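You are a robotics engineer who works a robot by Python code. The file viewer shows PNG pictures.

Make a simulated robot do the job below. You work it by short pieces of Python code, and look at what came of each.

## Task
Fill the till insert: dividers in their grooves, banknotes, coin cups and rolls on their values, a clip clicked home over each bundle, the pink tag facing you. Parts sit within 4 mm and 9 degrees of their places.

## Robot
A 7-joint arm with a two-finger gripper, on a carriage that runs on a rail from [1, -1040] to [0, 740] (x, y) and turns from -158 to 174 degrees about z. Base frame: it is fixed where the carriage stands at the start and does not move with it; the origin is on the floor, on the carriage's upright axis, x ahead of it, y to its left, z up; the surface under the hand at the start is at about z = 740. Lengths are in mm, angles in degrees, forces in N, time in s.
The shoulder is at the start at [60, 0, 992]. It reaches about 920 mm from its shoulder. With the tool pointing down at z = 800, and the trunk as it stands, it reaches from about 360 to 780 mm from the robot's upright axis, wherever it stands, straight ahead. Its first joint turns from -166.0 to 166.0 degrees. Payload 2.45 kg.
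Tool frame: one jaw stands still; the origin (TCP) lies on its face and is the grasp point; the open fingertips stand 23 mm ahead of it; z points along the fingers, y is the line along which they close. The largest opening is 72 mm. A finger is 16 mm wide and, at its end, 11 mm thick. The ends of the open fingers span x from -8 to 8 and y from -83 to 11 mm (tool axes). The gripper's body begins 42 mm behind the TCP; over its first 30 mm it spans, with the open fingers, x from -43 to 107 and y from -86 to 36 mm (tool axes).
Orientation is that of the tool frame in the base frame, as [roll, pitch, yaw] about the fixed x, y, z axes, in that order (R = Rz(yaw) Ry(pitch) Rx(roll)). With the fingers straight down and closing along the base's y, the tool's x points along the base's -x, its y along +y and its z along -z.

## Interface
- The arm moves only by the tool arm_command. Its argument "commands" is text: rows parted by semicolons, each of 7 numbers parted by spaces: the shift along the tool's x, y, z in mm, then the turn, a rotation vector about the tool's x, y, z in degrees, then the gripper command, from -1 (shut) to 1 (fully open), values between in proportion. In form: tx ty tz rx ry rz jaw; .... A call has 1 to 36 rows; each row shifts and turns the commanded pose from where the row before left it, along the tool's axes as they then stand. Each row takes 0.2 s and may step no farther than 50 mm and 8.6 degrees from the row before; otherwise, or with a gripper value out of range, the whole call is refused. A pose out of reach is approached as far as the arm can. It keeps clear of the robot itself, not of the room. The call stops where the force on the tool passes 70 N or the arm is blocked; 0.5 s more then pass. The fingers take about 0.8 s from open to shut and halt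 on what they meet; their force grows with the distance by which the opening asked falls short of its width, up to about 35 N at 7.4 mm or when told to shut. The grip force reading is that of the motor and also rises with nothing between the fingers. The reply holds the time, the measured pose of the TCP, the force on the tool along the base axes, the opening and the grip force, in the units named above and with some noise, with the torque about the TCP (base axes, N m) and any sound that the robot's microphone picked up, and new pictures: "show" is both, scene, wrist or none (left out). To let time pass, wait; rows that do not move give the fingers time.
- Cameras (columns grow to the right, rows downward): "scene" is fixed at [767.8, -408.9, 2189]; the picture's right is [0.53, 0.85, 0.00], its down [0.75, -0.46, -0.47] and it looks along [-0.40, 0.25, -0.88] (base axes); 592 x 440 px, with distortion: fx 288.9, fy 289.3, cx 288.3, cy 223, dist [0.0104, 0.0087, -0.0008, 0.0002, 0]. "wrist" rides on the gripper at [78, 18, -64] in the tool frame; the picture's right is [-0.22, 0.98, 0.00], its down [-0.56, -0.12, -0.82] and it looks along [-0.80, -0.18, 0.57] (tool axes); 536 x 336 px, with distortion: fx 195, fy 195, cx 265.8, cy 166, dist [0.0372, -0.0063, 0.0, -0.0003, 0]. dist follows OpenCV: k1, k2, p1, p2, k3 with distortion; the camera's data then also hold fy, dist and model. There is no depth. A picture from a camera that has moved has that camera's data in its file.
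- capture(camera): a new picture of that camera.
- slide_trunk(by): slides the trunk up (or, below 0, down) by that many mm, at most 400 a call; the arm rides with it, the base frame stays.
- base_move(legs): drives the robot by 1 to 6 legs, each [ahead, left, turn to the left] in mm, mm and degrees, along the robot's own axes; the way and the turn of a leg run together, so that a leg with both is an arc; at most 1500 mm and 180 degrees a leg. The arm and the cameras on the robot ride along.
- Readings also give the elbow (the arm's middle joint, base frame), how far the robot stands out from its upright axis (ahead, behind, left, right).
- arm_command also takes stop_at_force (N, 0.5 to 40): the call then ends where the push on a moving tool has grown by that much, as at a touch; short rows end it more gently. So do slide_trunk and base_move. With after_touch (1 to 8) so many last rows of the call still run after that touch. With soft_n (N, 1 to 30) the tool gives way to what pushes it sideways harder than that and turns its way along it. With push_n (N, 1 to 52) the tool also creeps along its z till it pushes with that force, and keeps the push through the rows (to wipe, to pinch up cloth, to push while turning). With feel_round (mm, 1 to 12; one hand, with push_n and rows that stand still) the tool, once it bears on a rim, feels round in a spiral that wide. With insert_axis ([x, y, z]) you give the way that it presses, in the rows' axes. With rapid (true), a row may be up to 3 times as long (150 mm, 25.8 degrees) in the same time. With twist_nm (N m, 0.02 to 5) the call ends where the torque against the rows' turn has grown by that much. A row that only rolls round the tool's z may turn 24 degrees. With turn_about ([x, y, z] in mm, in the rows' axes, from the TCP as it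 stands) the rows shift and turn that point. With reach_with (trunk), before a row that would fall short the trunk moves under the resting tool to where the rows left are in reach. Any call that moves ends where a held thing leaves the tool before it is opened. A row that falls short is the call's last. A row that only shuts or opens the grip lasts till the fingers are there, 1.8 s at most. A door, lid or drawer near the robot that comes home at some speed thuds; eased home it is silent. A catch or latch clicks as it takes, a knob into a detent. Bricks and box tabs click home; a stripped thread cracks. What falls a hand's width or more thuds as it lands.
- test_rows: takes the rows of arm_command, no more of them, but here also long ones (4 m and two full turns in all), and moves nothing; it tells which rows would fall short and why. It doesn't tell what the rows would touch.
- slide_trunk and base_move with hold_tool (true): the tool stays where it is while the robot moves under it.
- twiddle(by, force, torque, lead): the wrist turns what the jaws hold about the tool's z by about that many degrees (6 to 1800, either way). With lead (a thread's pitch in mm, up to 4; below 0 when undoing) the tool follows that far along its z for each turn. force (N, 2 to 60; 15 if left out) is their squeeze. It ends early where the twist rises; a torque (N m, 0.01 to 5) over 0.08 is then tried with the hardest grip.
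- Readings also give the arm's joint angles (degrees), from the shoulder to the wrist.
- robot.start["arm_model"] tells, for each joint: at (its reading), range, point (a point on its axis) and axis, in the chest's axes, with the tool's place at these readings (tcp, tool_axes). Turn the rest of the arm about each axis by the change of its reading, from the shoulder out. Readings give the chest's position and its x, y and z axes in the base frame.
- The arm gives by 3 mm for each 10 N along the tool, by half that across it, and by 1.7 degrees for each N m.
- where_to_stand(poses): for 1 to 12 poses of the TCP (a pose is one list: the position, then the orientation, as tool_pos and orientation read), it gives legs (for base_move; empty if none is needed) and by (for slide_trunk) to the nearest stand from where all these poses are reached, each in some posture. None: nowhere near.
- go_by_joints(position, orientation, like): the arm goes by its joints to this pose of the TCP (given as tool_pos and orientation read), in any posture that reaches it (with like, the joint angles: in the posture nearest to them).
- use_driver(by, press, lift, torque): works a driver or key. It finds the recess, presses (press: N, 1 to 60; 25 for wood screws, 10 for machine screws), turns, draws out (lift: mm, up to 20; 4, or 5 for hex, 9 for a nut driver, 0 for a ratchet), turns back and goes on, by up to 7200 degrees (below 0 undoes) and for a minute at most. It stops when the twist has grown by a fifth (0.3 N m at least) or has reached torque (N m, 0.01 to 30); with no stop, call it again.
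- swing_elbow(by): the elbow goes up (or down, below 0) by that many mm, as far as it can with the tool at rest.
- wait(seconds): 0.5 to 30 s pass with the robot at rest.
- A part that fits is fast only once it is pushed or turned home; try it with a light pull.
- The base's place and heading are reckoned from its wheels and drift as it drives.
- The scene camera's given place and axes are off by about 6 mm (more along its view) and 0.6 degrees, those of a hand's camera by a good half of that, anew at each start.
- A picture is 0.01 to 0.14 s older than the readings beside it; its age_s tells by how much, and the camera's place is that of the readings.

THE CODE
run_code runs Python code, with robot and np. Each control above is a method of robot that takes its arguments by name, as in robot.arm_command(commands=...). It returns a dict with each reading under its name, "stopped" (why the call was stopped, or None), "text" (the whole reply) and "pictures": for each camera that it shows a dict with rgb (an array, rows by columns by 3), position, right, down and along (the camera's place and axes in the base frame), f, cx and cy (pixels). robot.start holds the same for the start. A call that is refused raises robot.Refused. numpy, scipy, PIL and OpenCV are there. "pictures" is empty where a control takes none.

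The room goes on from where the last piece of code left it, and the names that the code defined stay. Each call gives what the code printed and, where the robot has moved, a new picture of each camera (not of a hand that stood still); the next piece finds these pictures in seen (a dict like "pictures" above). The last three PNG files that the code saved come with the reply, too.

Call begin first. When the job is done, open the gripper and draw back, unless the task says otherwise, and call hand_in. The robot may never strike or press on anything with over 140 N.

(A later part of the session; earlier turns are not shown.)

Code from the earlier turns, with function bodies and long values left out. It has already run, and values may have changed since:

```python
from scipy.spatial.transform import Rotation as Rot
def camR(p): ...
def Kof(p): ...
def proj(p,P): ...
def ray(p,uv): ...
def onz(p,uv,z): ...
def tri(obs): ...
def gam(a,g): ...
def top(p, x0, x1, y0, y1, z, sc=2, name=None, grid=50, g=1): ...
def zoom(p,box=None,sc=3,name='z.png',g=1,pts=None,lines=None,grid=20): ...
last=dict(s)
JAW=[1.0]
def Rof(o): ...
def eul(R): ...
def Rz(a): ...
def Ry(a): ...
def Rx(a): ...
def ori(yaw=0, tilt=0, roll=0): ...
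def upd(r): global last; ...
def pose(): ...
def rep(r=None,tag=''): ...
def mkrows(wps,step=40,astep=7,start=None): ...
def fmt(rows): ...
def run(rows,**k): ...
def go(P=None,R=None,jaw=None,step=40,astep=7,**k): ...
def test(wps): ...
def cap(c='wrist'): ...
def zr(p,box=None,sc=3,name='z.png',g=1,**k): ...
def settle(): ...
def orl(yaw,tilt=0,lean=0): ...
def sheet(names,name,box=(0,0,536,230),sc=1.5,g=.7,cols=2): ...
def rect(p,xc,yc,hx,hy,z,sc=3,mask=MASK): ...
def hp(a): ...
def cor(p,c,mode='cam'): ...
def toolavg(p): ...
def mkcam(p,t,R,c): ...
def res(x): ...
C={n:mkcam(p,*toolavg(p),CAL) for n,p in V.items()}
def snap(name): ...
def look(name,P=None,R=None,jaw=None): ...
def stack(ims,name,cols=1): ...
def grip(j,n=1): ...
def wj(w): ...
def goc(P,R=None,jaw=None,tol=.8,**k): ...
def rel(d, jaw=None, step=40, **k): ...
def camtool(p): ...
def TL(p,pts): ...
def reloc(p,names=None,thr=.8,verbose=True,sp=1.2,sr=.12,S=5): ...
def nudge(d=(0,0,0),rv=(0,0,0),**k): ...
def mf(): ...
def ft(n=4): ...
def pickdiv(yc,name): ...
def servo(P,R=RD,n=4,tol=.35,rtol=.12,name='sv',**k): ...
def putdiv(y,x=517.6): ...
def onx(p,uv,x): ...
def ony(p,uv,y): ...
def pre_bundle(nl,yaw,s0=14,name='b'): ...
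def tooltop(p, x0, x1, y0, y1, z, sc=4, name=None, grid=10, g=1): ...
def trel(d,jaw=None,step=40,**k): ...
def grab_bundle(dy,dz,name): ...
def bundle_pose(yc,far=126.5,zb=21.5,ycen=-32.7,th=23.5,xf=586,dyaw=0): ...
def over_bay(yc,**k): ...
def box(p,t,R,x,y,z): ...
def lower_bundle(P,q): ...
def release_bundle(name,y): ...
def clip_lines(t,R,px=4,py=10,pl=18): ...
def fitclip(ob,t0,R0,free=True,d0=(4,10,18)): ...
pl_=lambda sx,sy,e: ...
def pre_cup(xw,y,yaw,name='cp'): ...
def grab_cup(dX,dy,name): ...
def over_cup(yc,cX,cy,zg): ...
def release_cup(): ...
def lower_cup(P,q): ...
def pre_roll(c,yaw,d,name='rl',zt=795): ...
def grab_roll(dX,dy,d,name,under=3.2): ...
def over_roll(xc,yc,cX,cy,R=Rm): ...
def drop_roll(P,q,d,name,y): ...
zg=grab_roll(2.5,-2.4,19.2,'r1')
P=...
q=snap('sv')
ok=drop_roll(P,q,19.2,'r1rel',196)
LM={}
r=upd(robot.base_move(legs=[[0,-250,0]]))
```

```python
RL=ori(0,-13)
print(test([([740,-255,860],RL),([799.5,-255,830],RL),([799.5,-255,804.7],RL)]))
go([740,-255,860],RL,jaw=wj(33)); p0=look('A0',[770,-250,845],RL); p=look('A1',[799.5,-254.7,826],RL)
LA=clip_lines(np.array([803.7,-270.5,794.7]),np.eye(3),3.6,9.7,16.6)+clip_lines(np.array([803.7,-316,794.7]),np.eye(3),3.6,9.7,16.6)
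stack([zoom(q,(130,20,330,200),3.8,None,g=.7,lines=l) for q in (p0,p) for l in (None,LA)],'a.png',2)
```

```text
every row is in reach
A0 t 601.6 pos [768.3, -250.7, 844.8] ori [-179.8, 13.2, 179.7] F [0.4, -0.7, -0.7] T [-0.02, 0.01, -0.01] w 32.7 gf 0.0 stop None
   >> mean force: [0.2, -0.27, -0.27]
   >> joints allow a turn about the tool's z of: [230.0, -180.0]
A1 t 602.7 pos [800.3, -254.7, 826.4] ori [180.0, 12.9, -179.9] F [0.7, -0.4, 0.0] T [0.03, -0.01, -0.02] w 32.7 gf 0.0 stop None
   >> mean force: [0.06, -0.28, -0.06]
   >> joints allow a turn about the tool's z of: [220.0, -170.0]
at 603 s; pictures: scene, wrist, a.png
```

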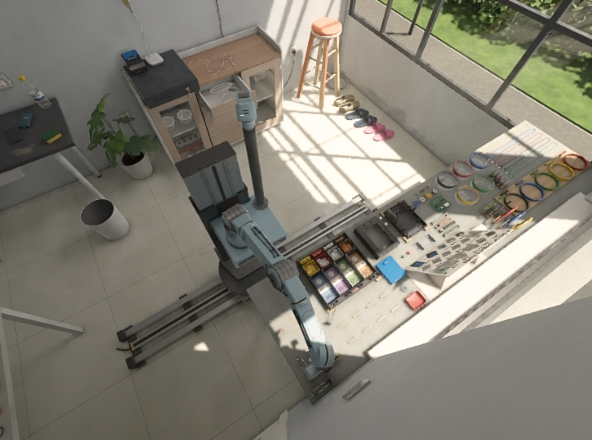

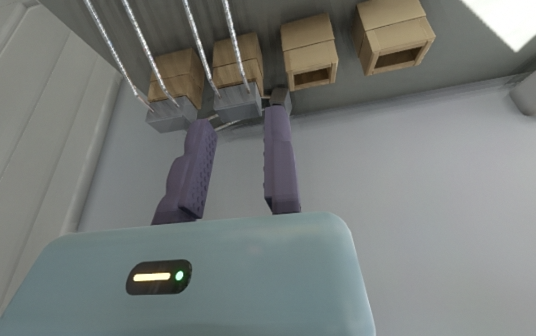

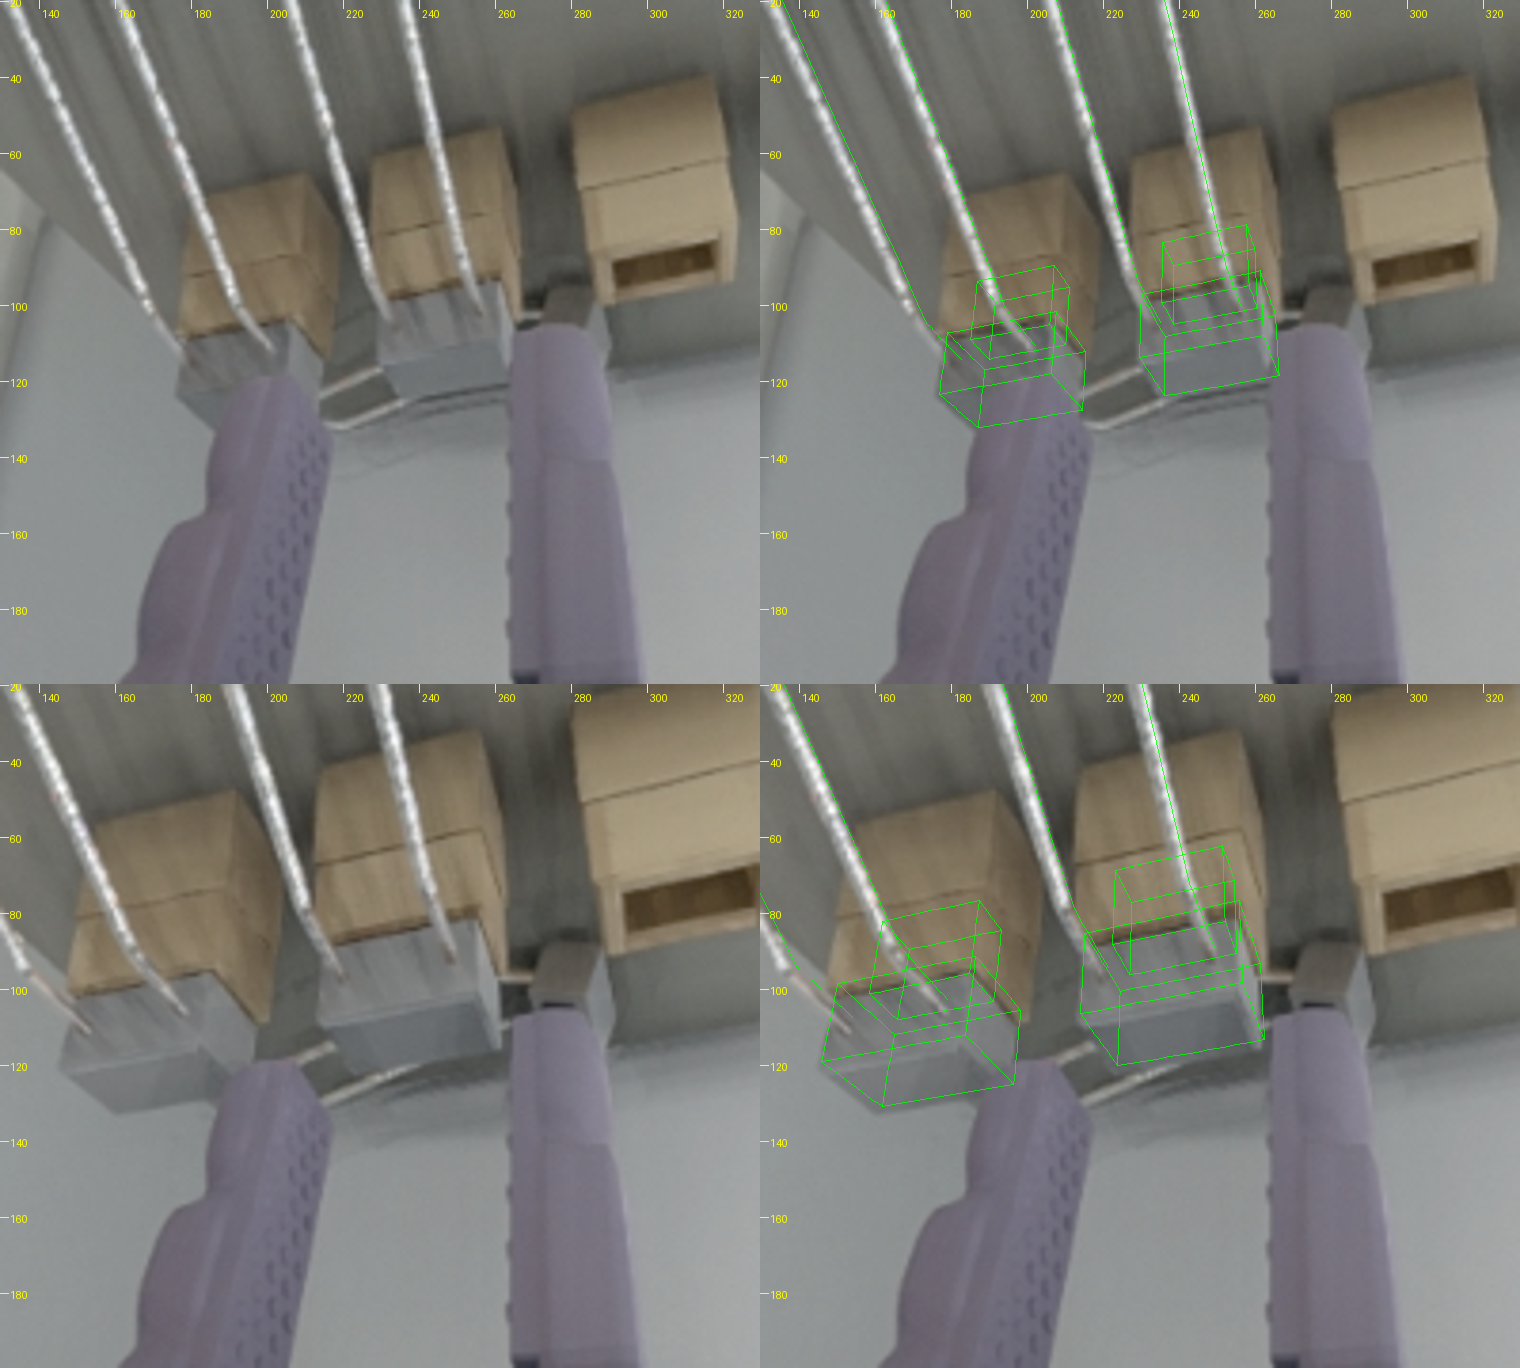

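```python
for a,b in [((212.9,108.4),(229,114.8)),((255.8,101.9),(261,108.4)),((255.3,81),(261.9,92.7)),((213.7,89.5),(230.8,98.4))]:
    X,e=tri([(C['A1'],a),(C['A0'],b)]); print(np.round(X,1),e,np.round(onx(C['A1'],a,797.3),1),np.round(onx(C['A0'],b,797.3),1))
print(np.round(onz(C['A1'],(261.6,115),795),1),np.round(onz(C['A0'],(235.3,125.3),795),1),np.round(onz(C['A1'],(255.8,101.9),795),1),np.round(onz(C['A0'],(229,114.8),795),1))
print(C['A1']['tool'][0])
```

```text
[ 796.8 -284.   795.8] [[0.2, -0.3], [-0.1, 0.3]] [ 797.3 -284.3  795.6] [ 797.3 -284.1  795.2]
[ 825.  -264.7  772.3] [[0.2, -0.1], [-0.2, 0.1]] [ 797.3 -258.2  796.7] [ 797.3 -258.4  794.7]
[ 805.2 -259.3  772.9] [[0.8, -0.4], [-0.6, 0.3]] [ 797.3 -258.   781.4] [ 797.3 -257.1  780.1]
[ 792.6 -281.4  785.1] [[0.9, -1.7], [-0.7, 1.3]] [ 797.3 -284.5  781.3] [ 797.3 -282.9  779.6]
[ 812.  -258.2  795. ] [ 812.3 -284.7  795. ] [ 799.3 -258.6  795. ] [ 797.5 -284.2  795. ]
[ 799.03284721 -254.54978398  825.95129688]
at 603 s; pictures: none, as the robot has not moved
```

```python
rel([1.2,-.8,-5]); r=rel([0,0,-14.6],step=3,stop_at_force=3); settle(); p=snap('A2'); print(np.round(p['tool'][0],1))
if not r['stopped']:
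    rel([0,-3,0]); grip(wj(28)); grip(-1); ft(2); p=snap('Ag'); print(np.round(p['tool'][0],1),last['gripper_width'])
    zoom(p,(150,20,330,180),5,'a.png',g=.7,lines=clip_lines(np.array([804.8,-271.2,795.3]),np.eye(3),3.6,9.7,16.6))
```

```text
[ 800.4 -256.9  804.1]
  pos [801.3, -259.5, 806.7] F [-0.2 -0.2 -0.1] T [-0.035 -0.01   0.01 ]
[ 800.3 -259.5  805.6] 24.8
at 608 s; pictures: scene, wrist, a.png
```

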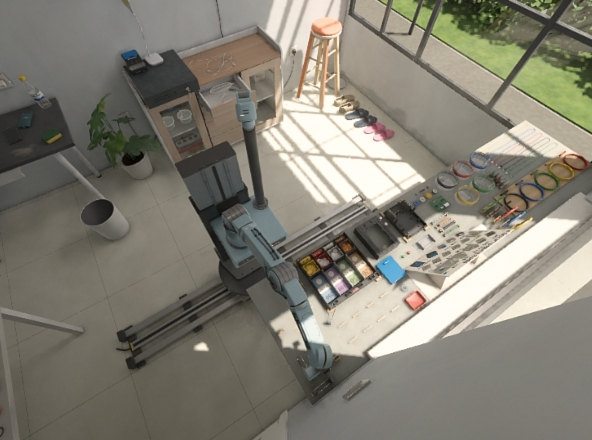

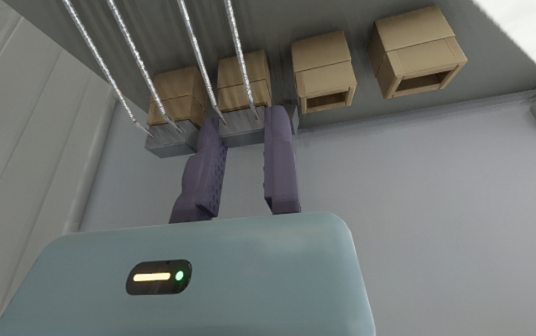

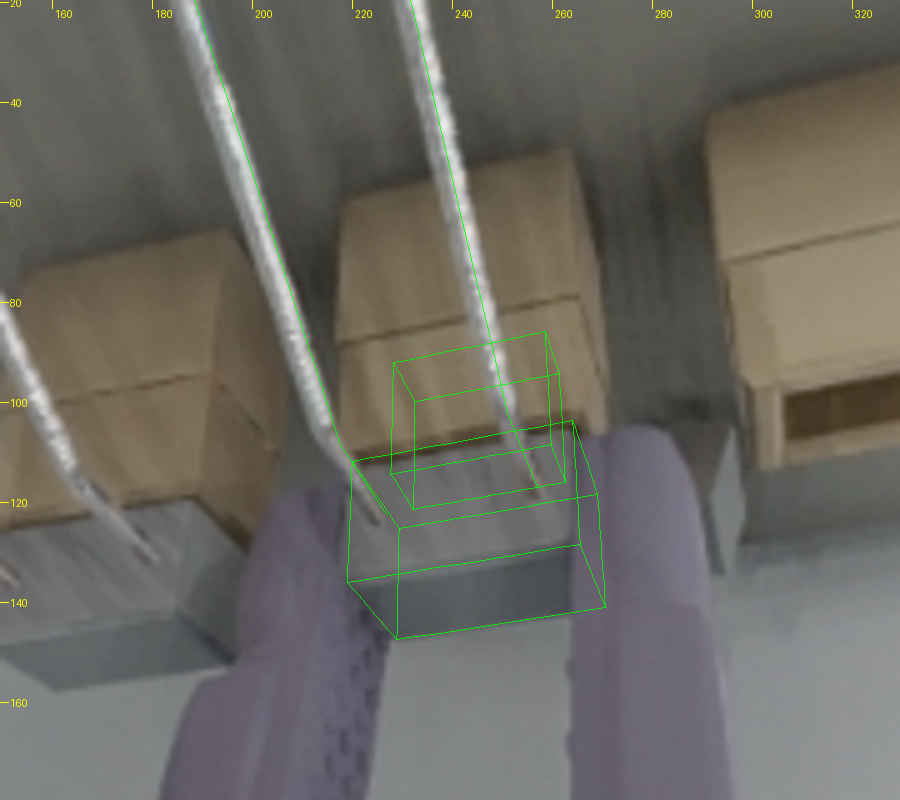

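```python
r=rel([0,0,24],step=3,stop_at_force=6); ft(1)
if not r['stopped']:
    rel([-30,0,45]); settle(); p=snap('Ah'); 
    tg,Rg=C['Ag']['tool']; tcA=Rg.T@(np.array([804.8,-272,795.3])-tg); RcA=Rg.T; print(np.round(tcA,1))
    t,R=p['tool']; stack([zoom(p,(170,40,300,160),6,None,g=.7,grid=10),zoom(p,(170,40,300,160),6,None,g=.7,grid=10,lines=clip_lines(t+R@tcA,R@RcA,3.6,9.7,16.6))],'a.png',2)
```

```text
pos [800.4, -259.4, 830.1] F [ 0.2 -0.2  0.3] T [0.01 0.04 0.  ]
[ -2.  -12.6  11. ]
at 612 s; pictures: scene, wrist, a.png
```

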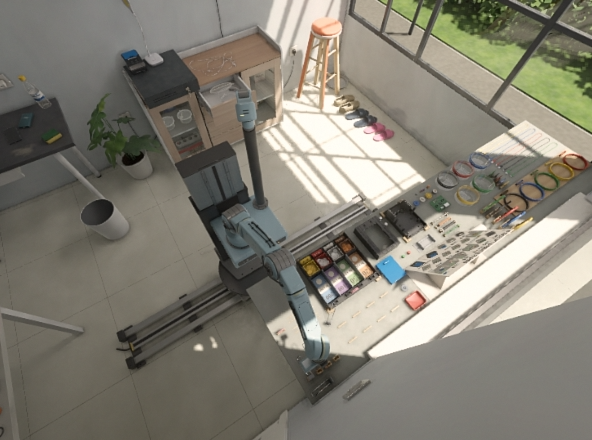

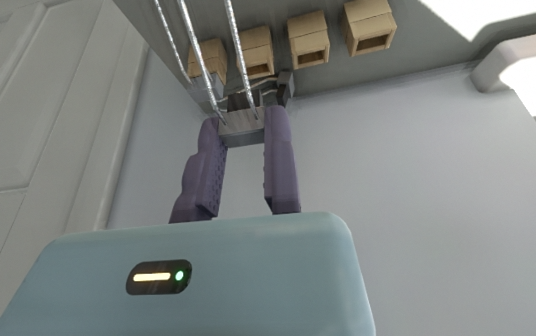

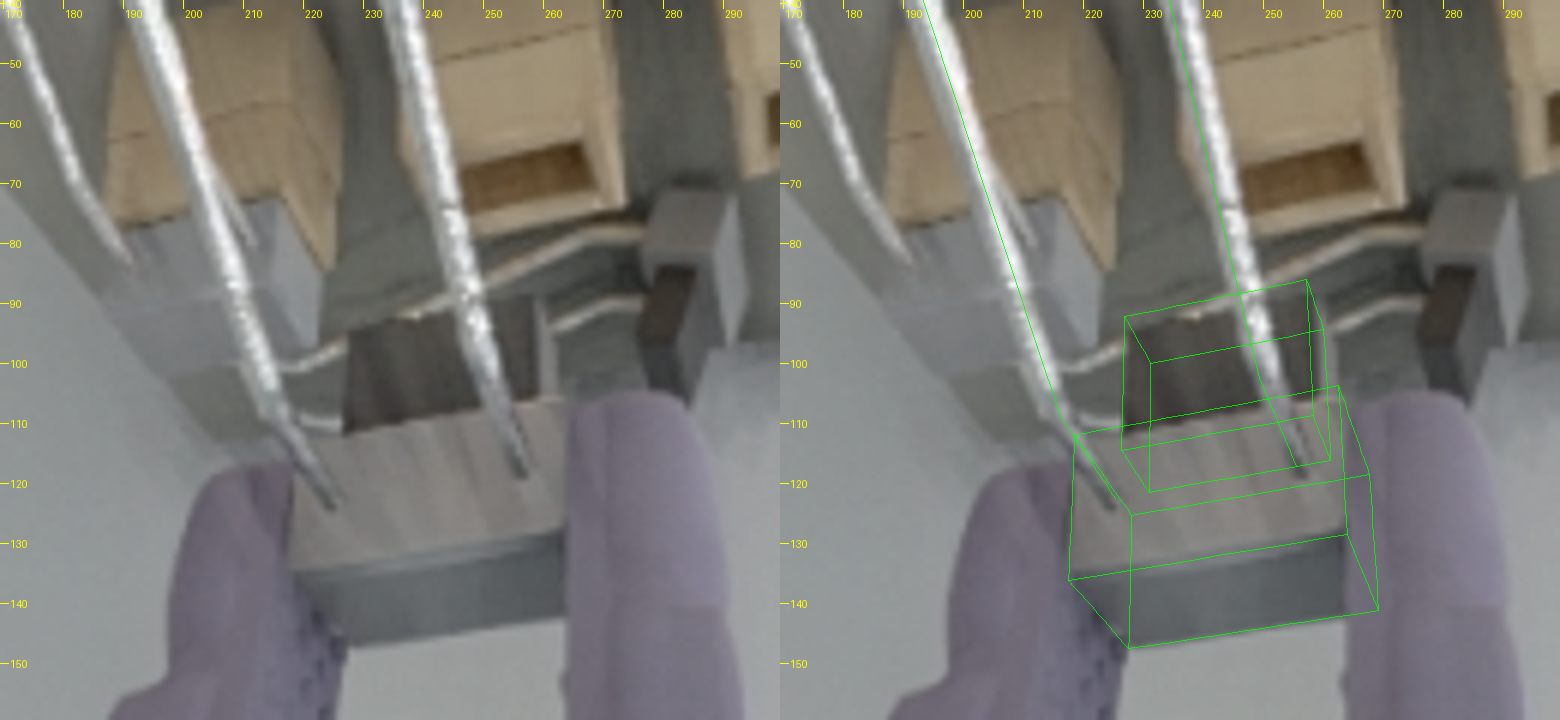

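```python
def clip_lines(t,R,px=3.6,py=9.7,pl=16,H=14.5):
    W=[(-7,-7.5),(-18.5,-8),(-68.7,-47.5),(-86.3,-48),(-94.7,-39.7)]
    w=[t+R@np.array([x,8.7,z]) for x,z in W]+[t+R@np.array([x,-8.7,z]) for x,z in W[::-1]]
    return box(None,t,R,(-7,7),(-13,13),(0,-H))+box(None,t,R,(-px,px),(-py,py),(-H,-H-pl))+[w]
def sock_lines(y,x=607.7,z=783):
    return [box(None,np.array([x,y,z]),np.eye(3),(-7.3,7.3),(-13.2,13.2),(0,0))[0],box(None,np.array([x,y,z]),np.eye(3),(-4.3,4.3),(-10.3,10.3),(0,0))[0]]
def tool_for(tc,Rc,P,Q=np.eye(3)):
    R=Q@Rc.T; return np.array(P,float)-R@tc,R
tcA=np.array([-2,-12.1,11.0])
P,R=tool_for(tcA,RcA,[607.7,196,865]); 
go([700,-200,890],R); go([640,0,890],R); go(P,R); P,R=tool_for(tcA,RcA,[607.7,196,830]); go(P,R,step=15); settle(); rep()
p=snap('As1'); q=reloc(p,thr=.6,sp=2)
L=sum([sock_lines(y) for y in (196,119.5,42.5)],[])
stack([zoom(p,(60,30,330,160),5.5,None,g=.6,grid=10),zoom(p,(60,30,330,160),5.5,None,g=.6,grid=10,lines=L)],'a.png',1)
```

```text
t 618.7 pos [604.2, 209.8, 839.6] ori [-180.0, 12.9, -179.9] F [0.8, 0.2, -0.2] T [-0.01, 0.02, 0.01] w 24.8 gf 34.9 stop None
   >> mean force: [-0.12, 0.09, 0.03]
   >> joints allow a turn about the tool's z of: [180.0, -210.0]
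reloc [('s2', 0.78, [0.0, -0.0]), ('s3', 0.74, [-0.2, -0.2]), ('pk', 0.92, [0.2, 0.2])] 
  d [-0.81  3.73 -0.02  0.02  0.   -0.05] tool [602.64 212.5  839.66] rot [  0.05 -12.89  -0.01]
at 619 s; pictures: scene, wrist, a.png
```

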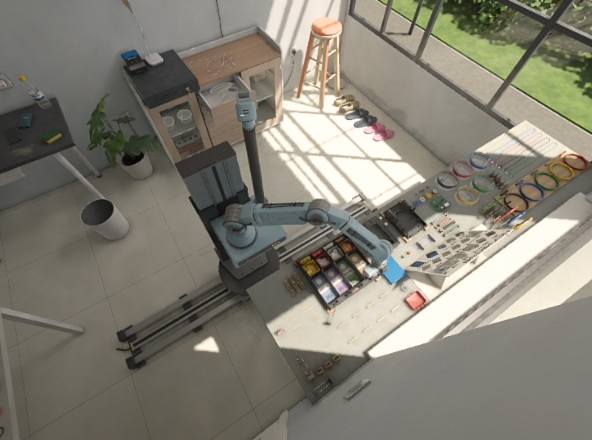

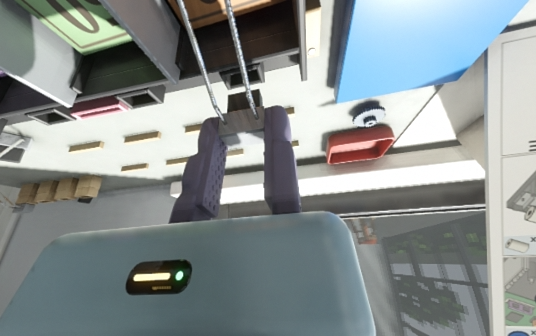

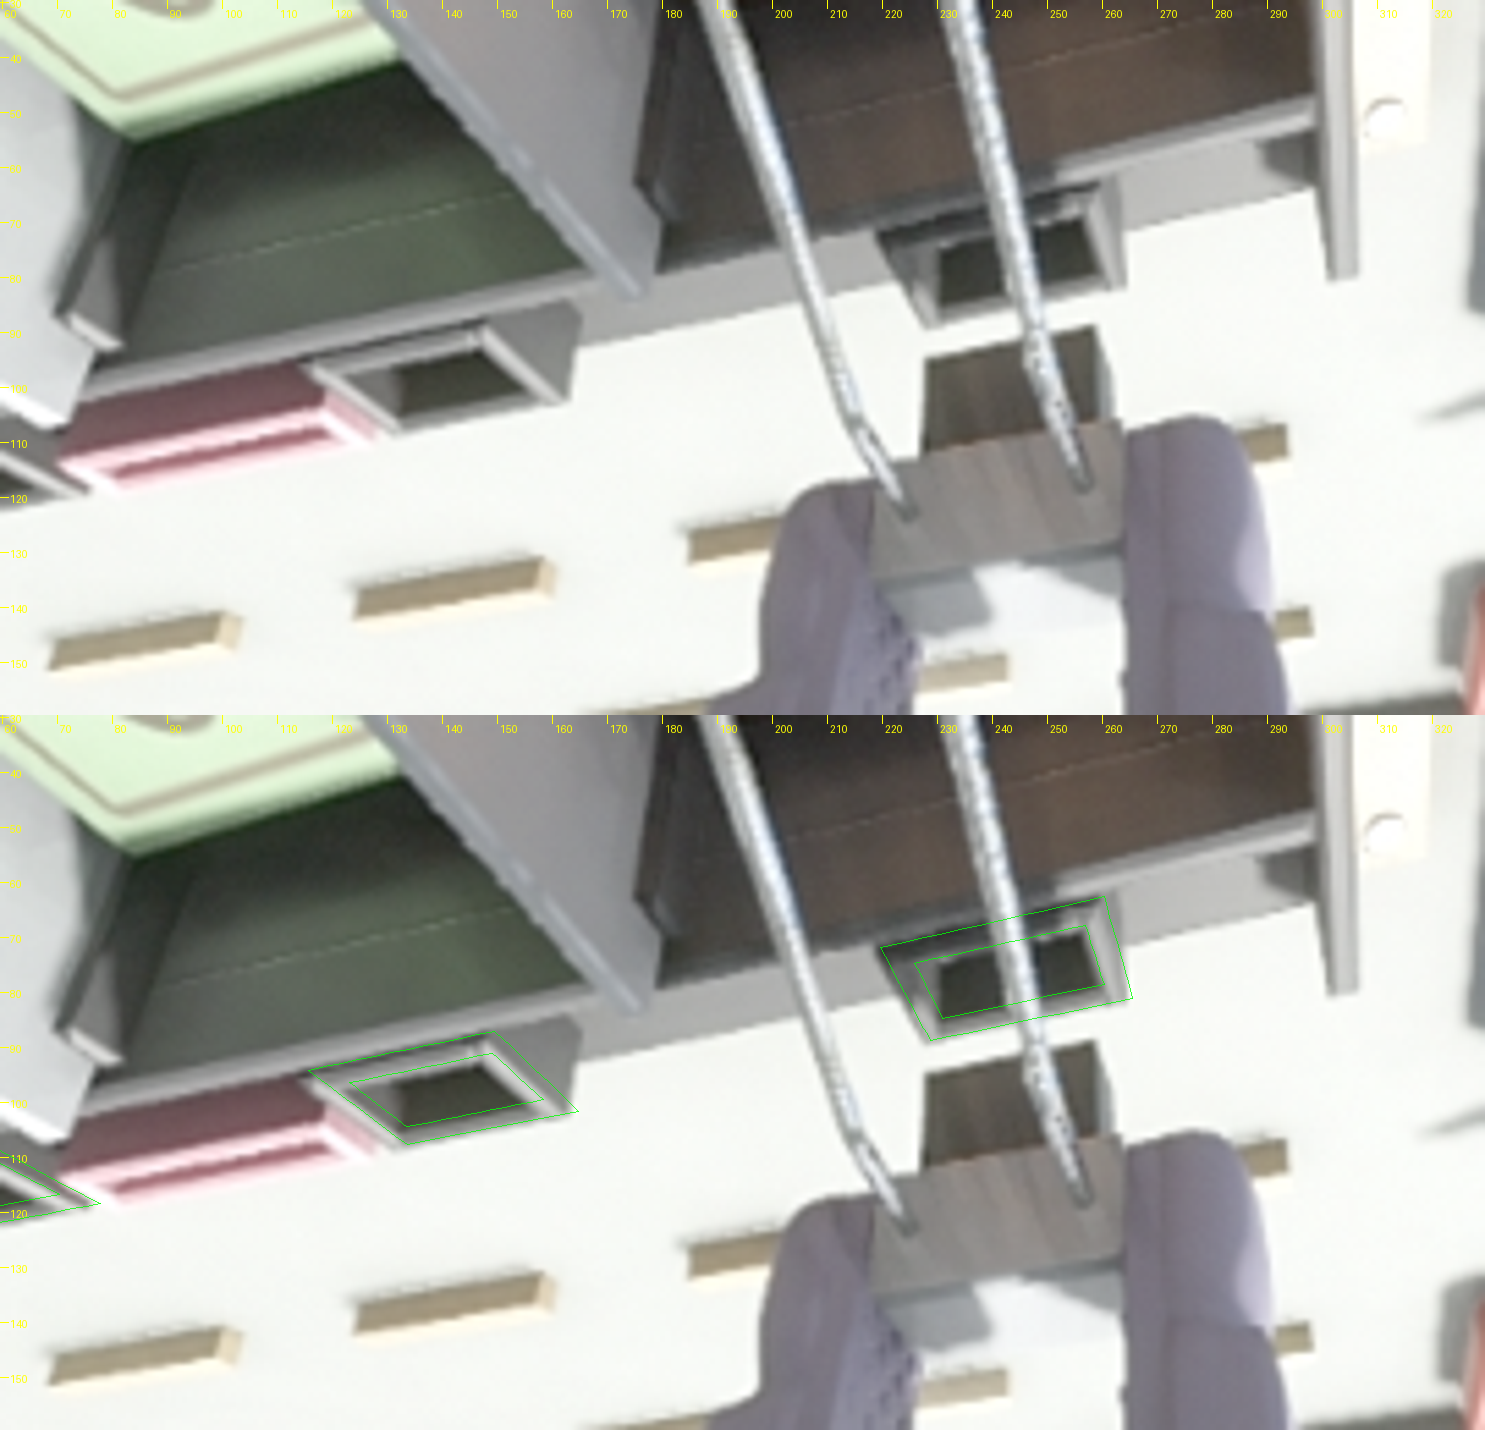

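```python
S=np.mean([onz(p,uv,783) for uv in [(218.5,71.5),(259.5,63),(264,81.5),(228.3,89)]],0); print(np.round([onz(p,uv,783) for uv in [(218.5,71.5),(259.5,63),(264,81.5),(228.3,89)]],1),S)
t,R=p['tool']; tip=t+R@(tcA+RcA@np.array([0,0,-30.5])); print('tip',np.round(tip,1))
e=S+[0,0,3]-tip; rel(e); settle()
def showclip(name,tc,Rc,S,bx=(190,50,290,140),sc=7.5):
    p=snap(name); t,R=p['tool']; print('tip',np.round(t+R@(tc+Rc@np.array([0,0,-30.5])),1),'rot',np.round(Rot.from_matrix(R@Rc).as_rotvec(degrees=True),2))
    cl=clip_lines(t+R@tc,R@Rc)
    stack([zoom(p,bx,sc,None,g=.6,grid=5),zoom(p,bx,sc,None,g=.6,grid=5,lines=sock_lines(S[1],S[0])+[cl[7],cl[0]])],'a.png',2); return p
p=showclip('As2',tcA,RcA,S)
```

```text
[[600.  182.3 783. ]
 [600.6 208.7 783. ]
 [615.2 208.1 783. ]
 [615.2 182.5 783. ]] [607.74389239 195.38682473 783.        ]
tip [607.8 196.6 798.9]
tip [607.9 194.8 785.2] rot [-0.13  0.12 -0.1 ]
at 620 s; pictures: scene, wrist, a.png
```

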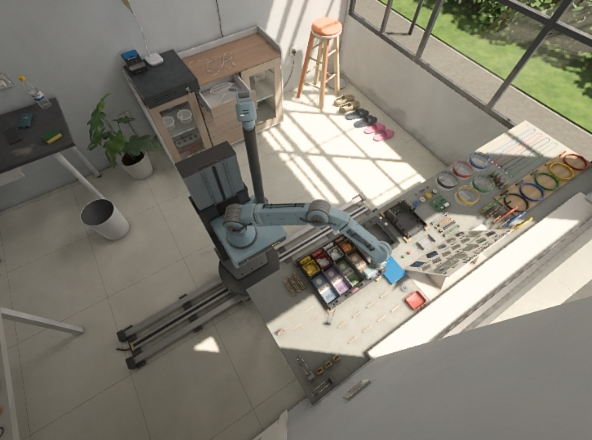

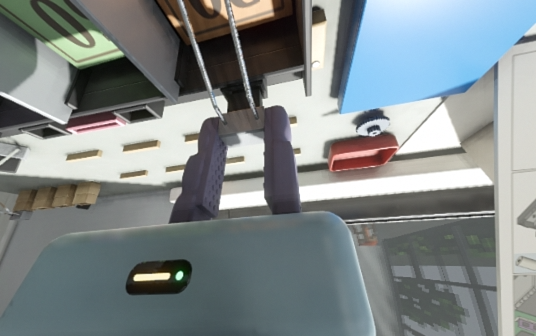

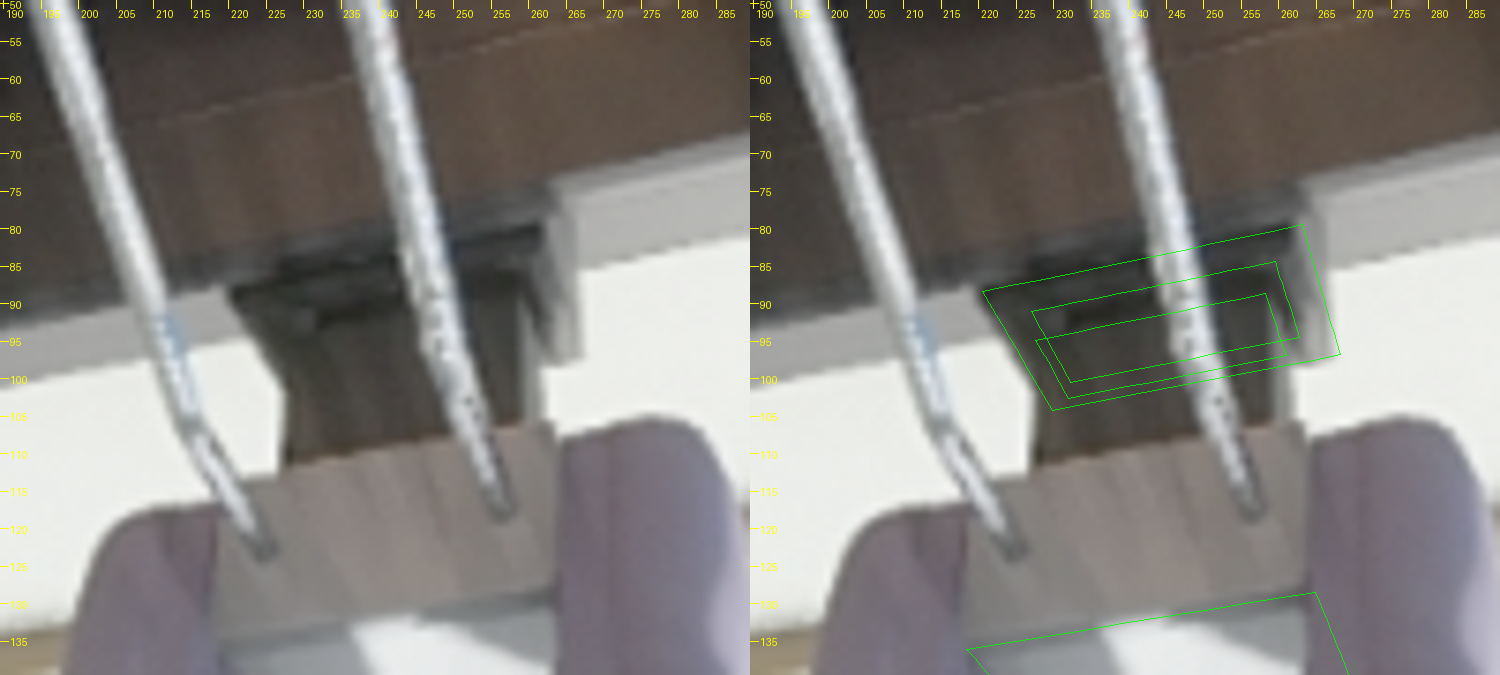

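```python
def sound(r): return [l for l in r['text'].split('\n') if not l.startswith(('time_s','tool_pos','orientation','contact_force','ft_torque','gripper_','joint','elbow','trunk travel','robot x','stands out','chest ','mean force'))]
def creep(n,d=(0,0,-1),lim=3):
    for i in range(n):
        p,R=pose(); r=run([list(R.T@np.array(d,float))+[0,0,0,JAW[0]]]+[[0,0,0,0,0,0,JAW[0]]]*3)
        F=np.array(r.get('mean force',r['contact_force'])); print(r['tool_pos'],np.round(F,1),r['ft_torque'],sound(r))
        if np.linalg.norm(F)>lim: break
    return F
F=creep(12)
```

```text
[604.4, 208.2, 825.3] [-0.   0.  -0.5] [0.04, -0.04, 0.02] []
[603.1, 207.7, 824.9] [ 0.1  1.1 -0. ] [0.0, 0.0, 0.04] []
[603.6, 208.1, 825.1] [-1.3  1.1  0.5] [0.03, 0.05, 0.01] []
[602.8, 206.9, 823.7] [-2.6  0.1  0.3] [0.01, 0.13, -0.04] []
[605.0, 208.1, 822.5] [-3.9 -0.5  0.4] [-0.03, 0.18, -0.08] []
at 624 s; pictures: scene, wrist
```

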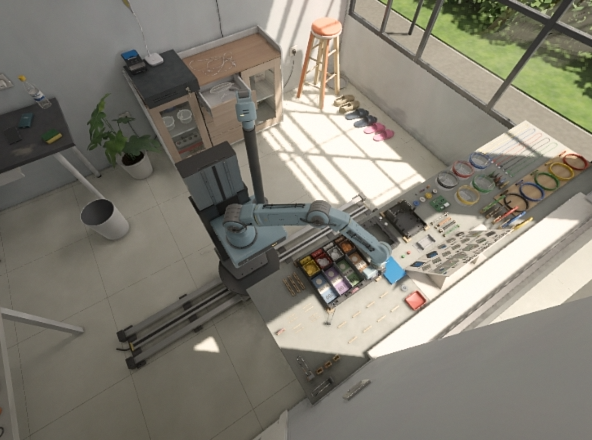

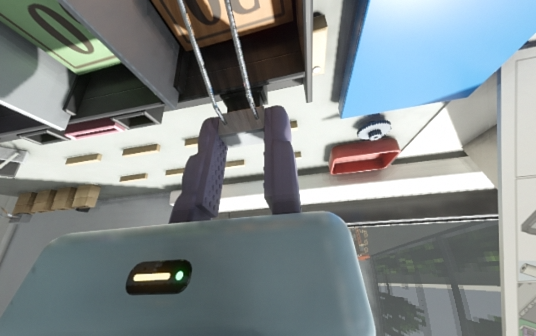

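```python
nudge((-1.2,0,0)); F=creep(14,lim=5)
```

```text
[604.4, 208.0, 821.0] [-0.4 -0.1 -0.4] [-0.03, 0.04, 0.0] []
[603.0, 208.0, 820.8] [ 0.4 -0.   0.1] [0.0, 0.02, 0.01] []
[603.8, 208.4, 820.4] [-0.1 -0.  -0.1] [0.01, -0.01, -0.02] []
[603.2, 207.3, 818.3] [ 1.1 -0.2  0.6] [-0.01, -0.01, -0.01] []
[602.7, 207.3, 817.2] [ 0.3 -0.1 -0.1] [0.01, -0.02, 0.01] []
[603.7, 207.8, 815.6] [-1.1  0.1 -0.2] [0.02, 0.05, 0.03] []
[603.6, 207.7, 815.6] [-0.6  0.1 -0.1] [-0.02, -0.01, -0.02] []
[604.6, 208.5, 816.3] [0.2 0.2 0.4] [-0.02, 0.05, 0.0] []
[604.5, 208.4, 816.0] [0.8 0.4 2. ] [-0.05, 0.14, -0.05] []
[603.5, 208.6, 815.3] [2.  0.5 4.6] [-0.06, 0.25, -0.02] []
at 634 s; pictures: scene, wrist
```

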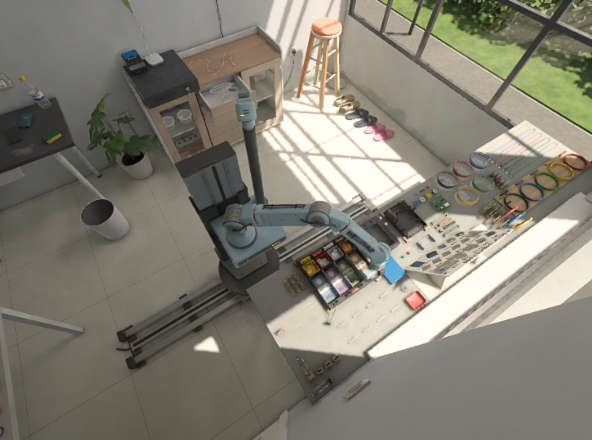

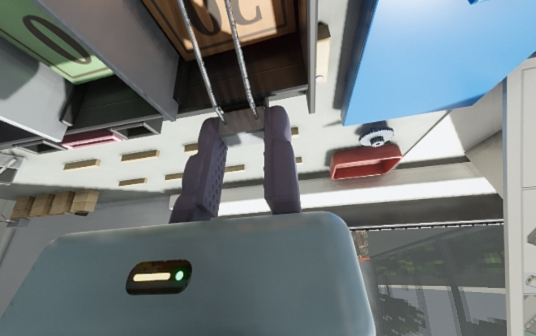

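```python
p=snap('As3'); F=creep(5,lim=11); p2=snap('As4')
stack([zoom(q,(170,0,290,150),6,None,g=.6,grid=5) for q in (p,p2)],'a.png',2)
```

```text
[603.6, 208.6, 815.0] [2.2 0.3 5.8] [-0.02, 0.38, -0.04] []
[604.4, 208.2, 811.5] [2.5 0.5 6.2] [-0.11, 0.4, 0.03] []
[603.8, 208.0, 812.3] [ 1.4 -1.2  6.6] [-0.11, 0.4, 0.02] ['heard: snap']
[603.9, 208.0, 812.2] [ 1.2 -1.2  5.9] [-0.1, 0.36, 0.02] []
[603.9, 208.0, 812.2] [ 1.7 -0.3  9.5] [-0.12, 0.33, 0.03] []
at 638 s; pictures: scene, wrist, a.png
```

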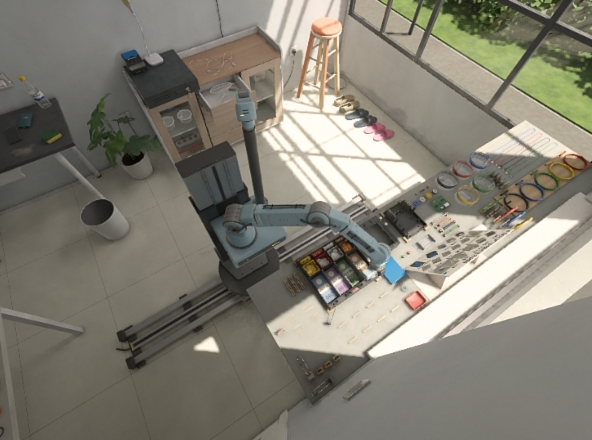

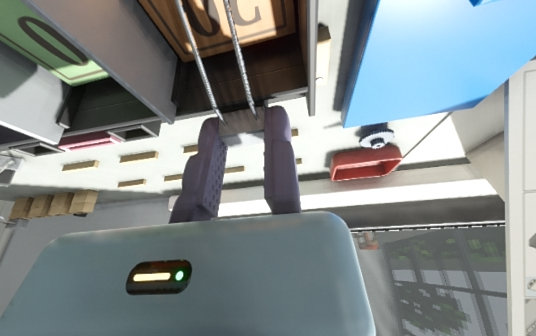

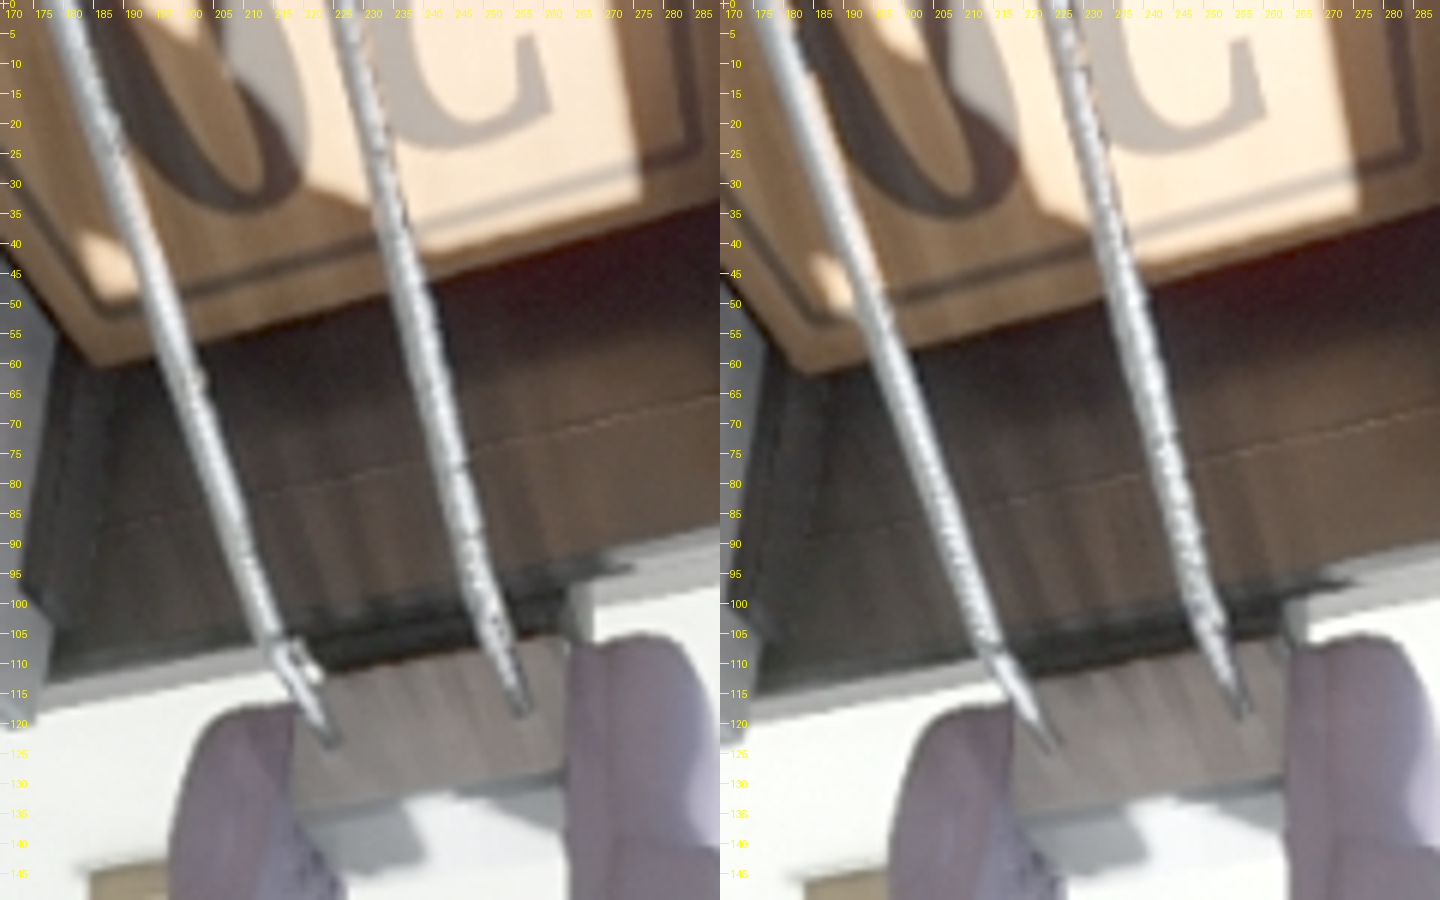

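```python
for i in range(8):
    F=creep(1,(0,0,1),lim=99)
    if F[2]<-3.5: break
p=snap('As5'); zoom(p,(170,0,290,150),6,'a.png',g=.6,grid=5)
```

```text
[603.9, 208.0, 812.2] [1.8 0.1 7.4] [-0.13, 0.19, 0.0] []
[603.9, 208.0, 812.2] [1.3 0.1 5.9] [-0.08, 0.21, 0.02] []
[603.8, 208.0, 812.2] [ 3.6 -0.2  4.2] [-0.05, 0.28, 0.09] []
[603.8, 208.0, 812.2] [1.6 0.4 2.4] [-0.04, 0.09, 0.03] []
[603.8, 207.9, 812.2] [4.1 3.5 0.6] [0.02, -0.04, 0.03] []
[603.7, 208.0, 812.2] [ 5.8  3.6 -0.6] [0.04, -0.03, 0.03] []
[603.6, 208.1, 812.2] [ 4.   3.3 -2.9] [0.07, -0.05, 0.07] []
[603.6, 208.0, 812.2] [ 4.1  3.4 -4.3] [0.03, 0.03, 0.02] []
at 645 s; pictures: scene, wrist, a.png
```

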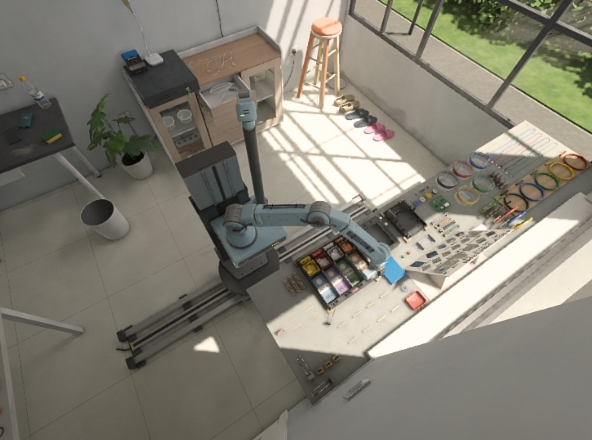

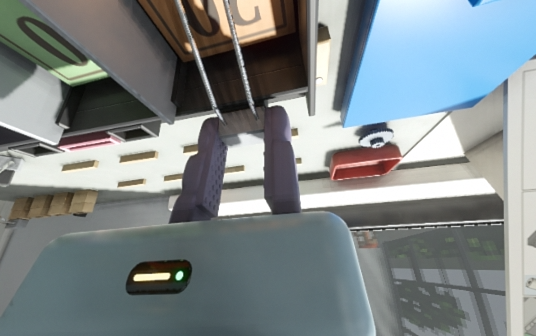

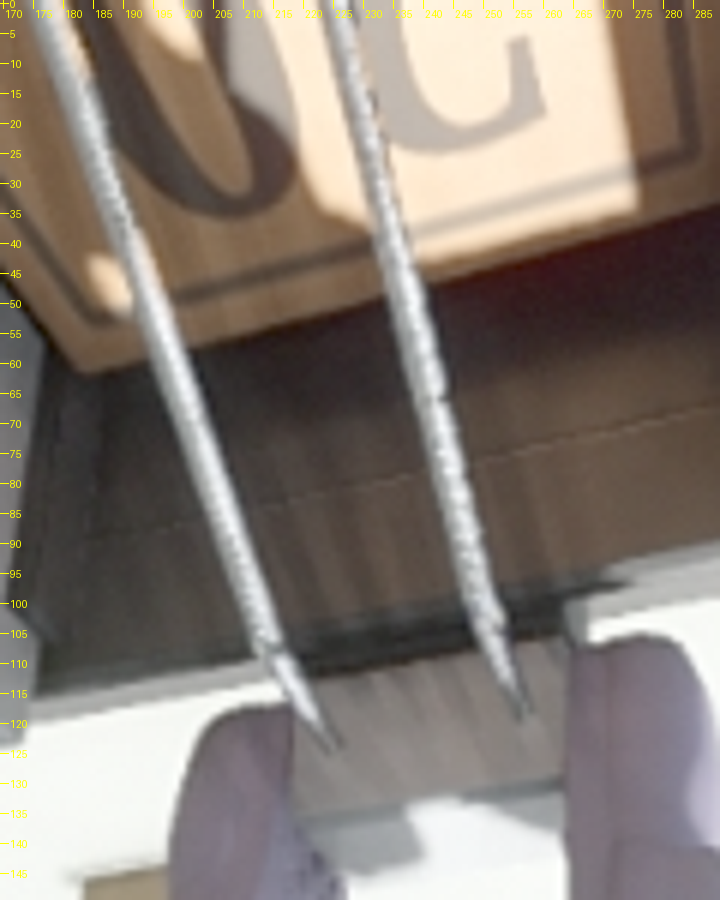

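```python
nudge((1,1,-2.5)); r=grip(wj(33)); print(sound(r)); rel([0,2.5,0]); rel([0,0,50])
p=look('Ad1',[590,150,850],ori(0,10),jaw=1); go([600,120,870],ori(45,0)); p2=look('Ad2',[590,125,835],ori(75,0))
LA=clip_lines(np.array([607.7,195.5,801.5]),np.eye(3))
stack([zoom(p,(260,0,460,160),4,None,g=.7),zoom(p,(260,0,460,160),4,None,g=.7,lines=LA),zoom(p2,(180,40,380,200),4,None,g=.7),zoom(p2,(180,40,380,200),4,None,g=.7,lines=LA)],'a.png',2)
```

```text
[]
Ad1 t 649.7 pos [590.6, 149.0, 850.5] ori [179.9, -9.7, -179.8] F [-0.1, 0.7, 0.6] T [-0.02, 0.01, 0.01] w 71.5 gf 0.1 stop None
   >> mean force: [-0.3, -0.1, 0.37]
   >> joints allow a turn about the tool's z of: [230.0, -190.0]
Ad2 t 653.4 pos [590.0, 127.0, 838.2] ori [-179.8, -0.1, -105.1] F [-0.4, 0.4, -0.2] T [-0.03, 0.0, 0.04] w 71.5 gf 0.0 stop None
   >> mean force: [0.04, -0.21, 0.0]
   >> joints allow a turn about the tool's z of: [310.0, -130.0]
at 653 s; pictures: scene, wrist, a.png
```

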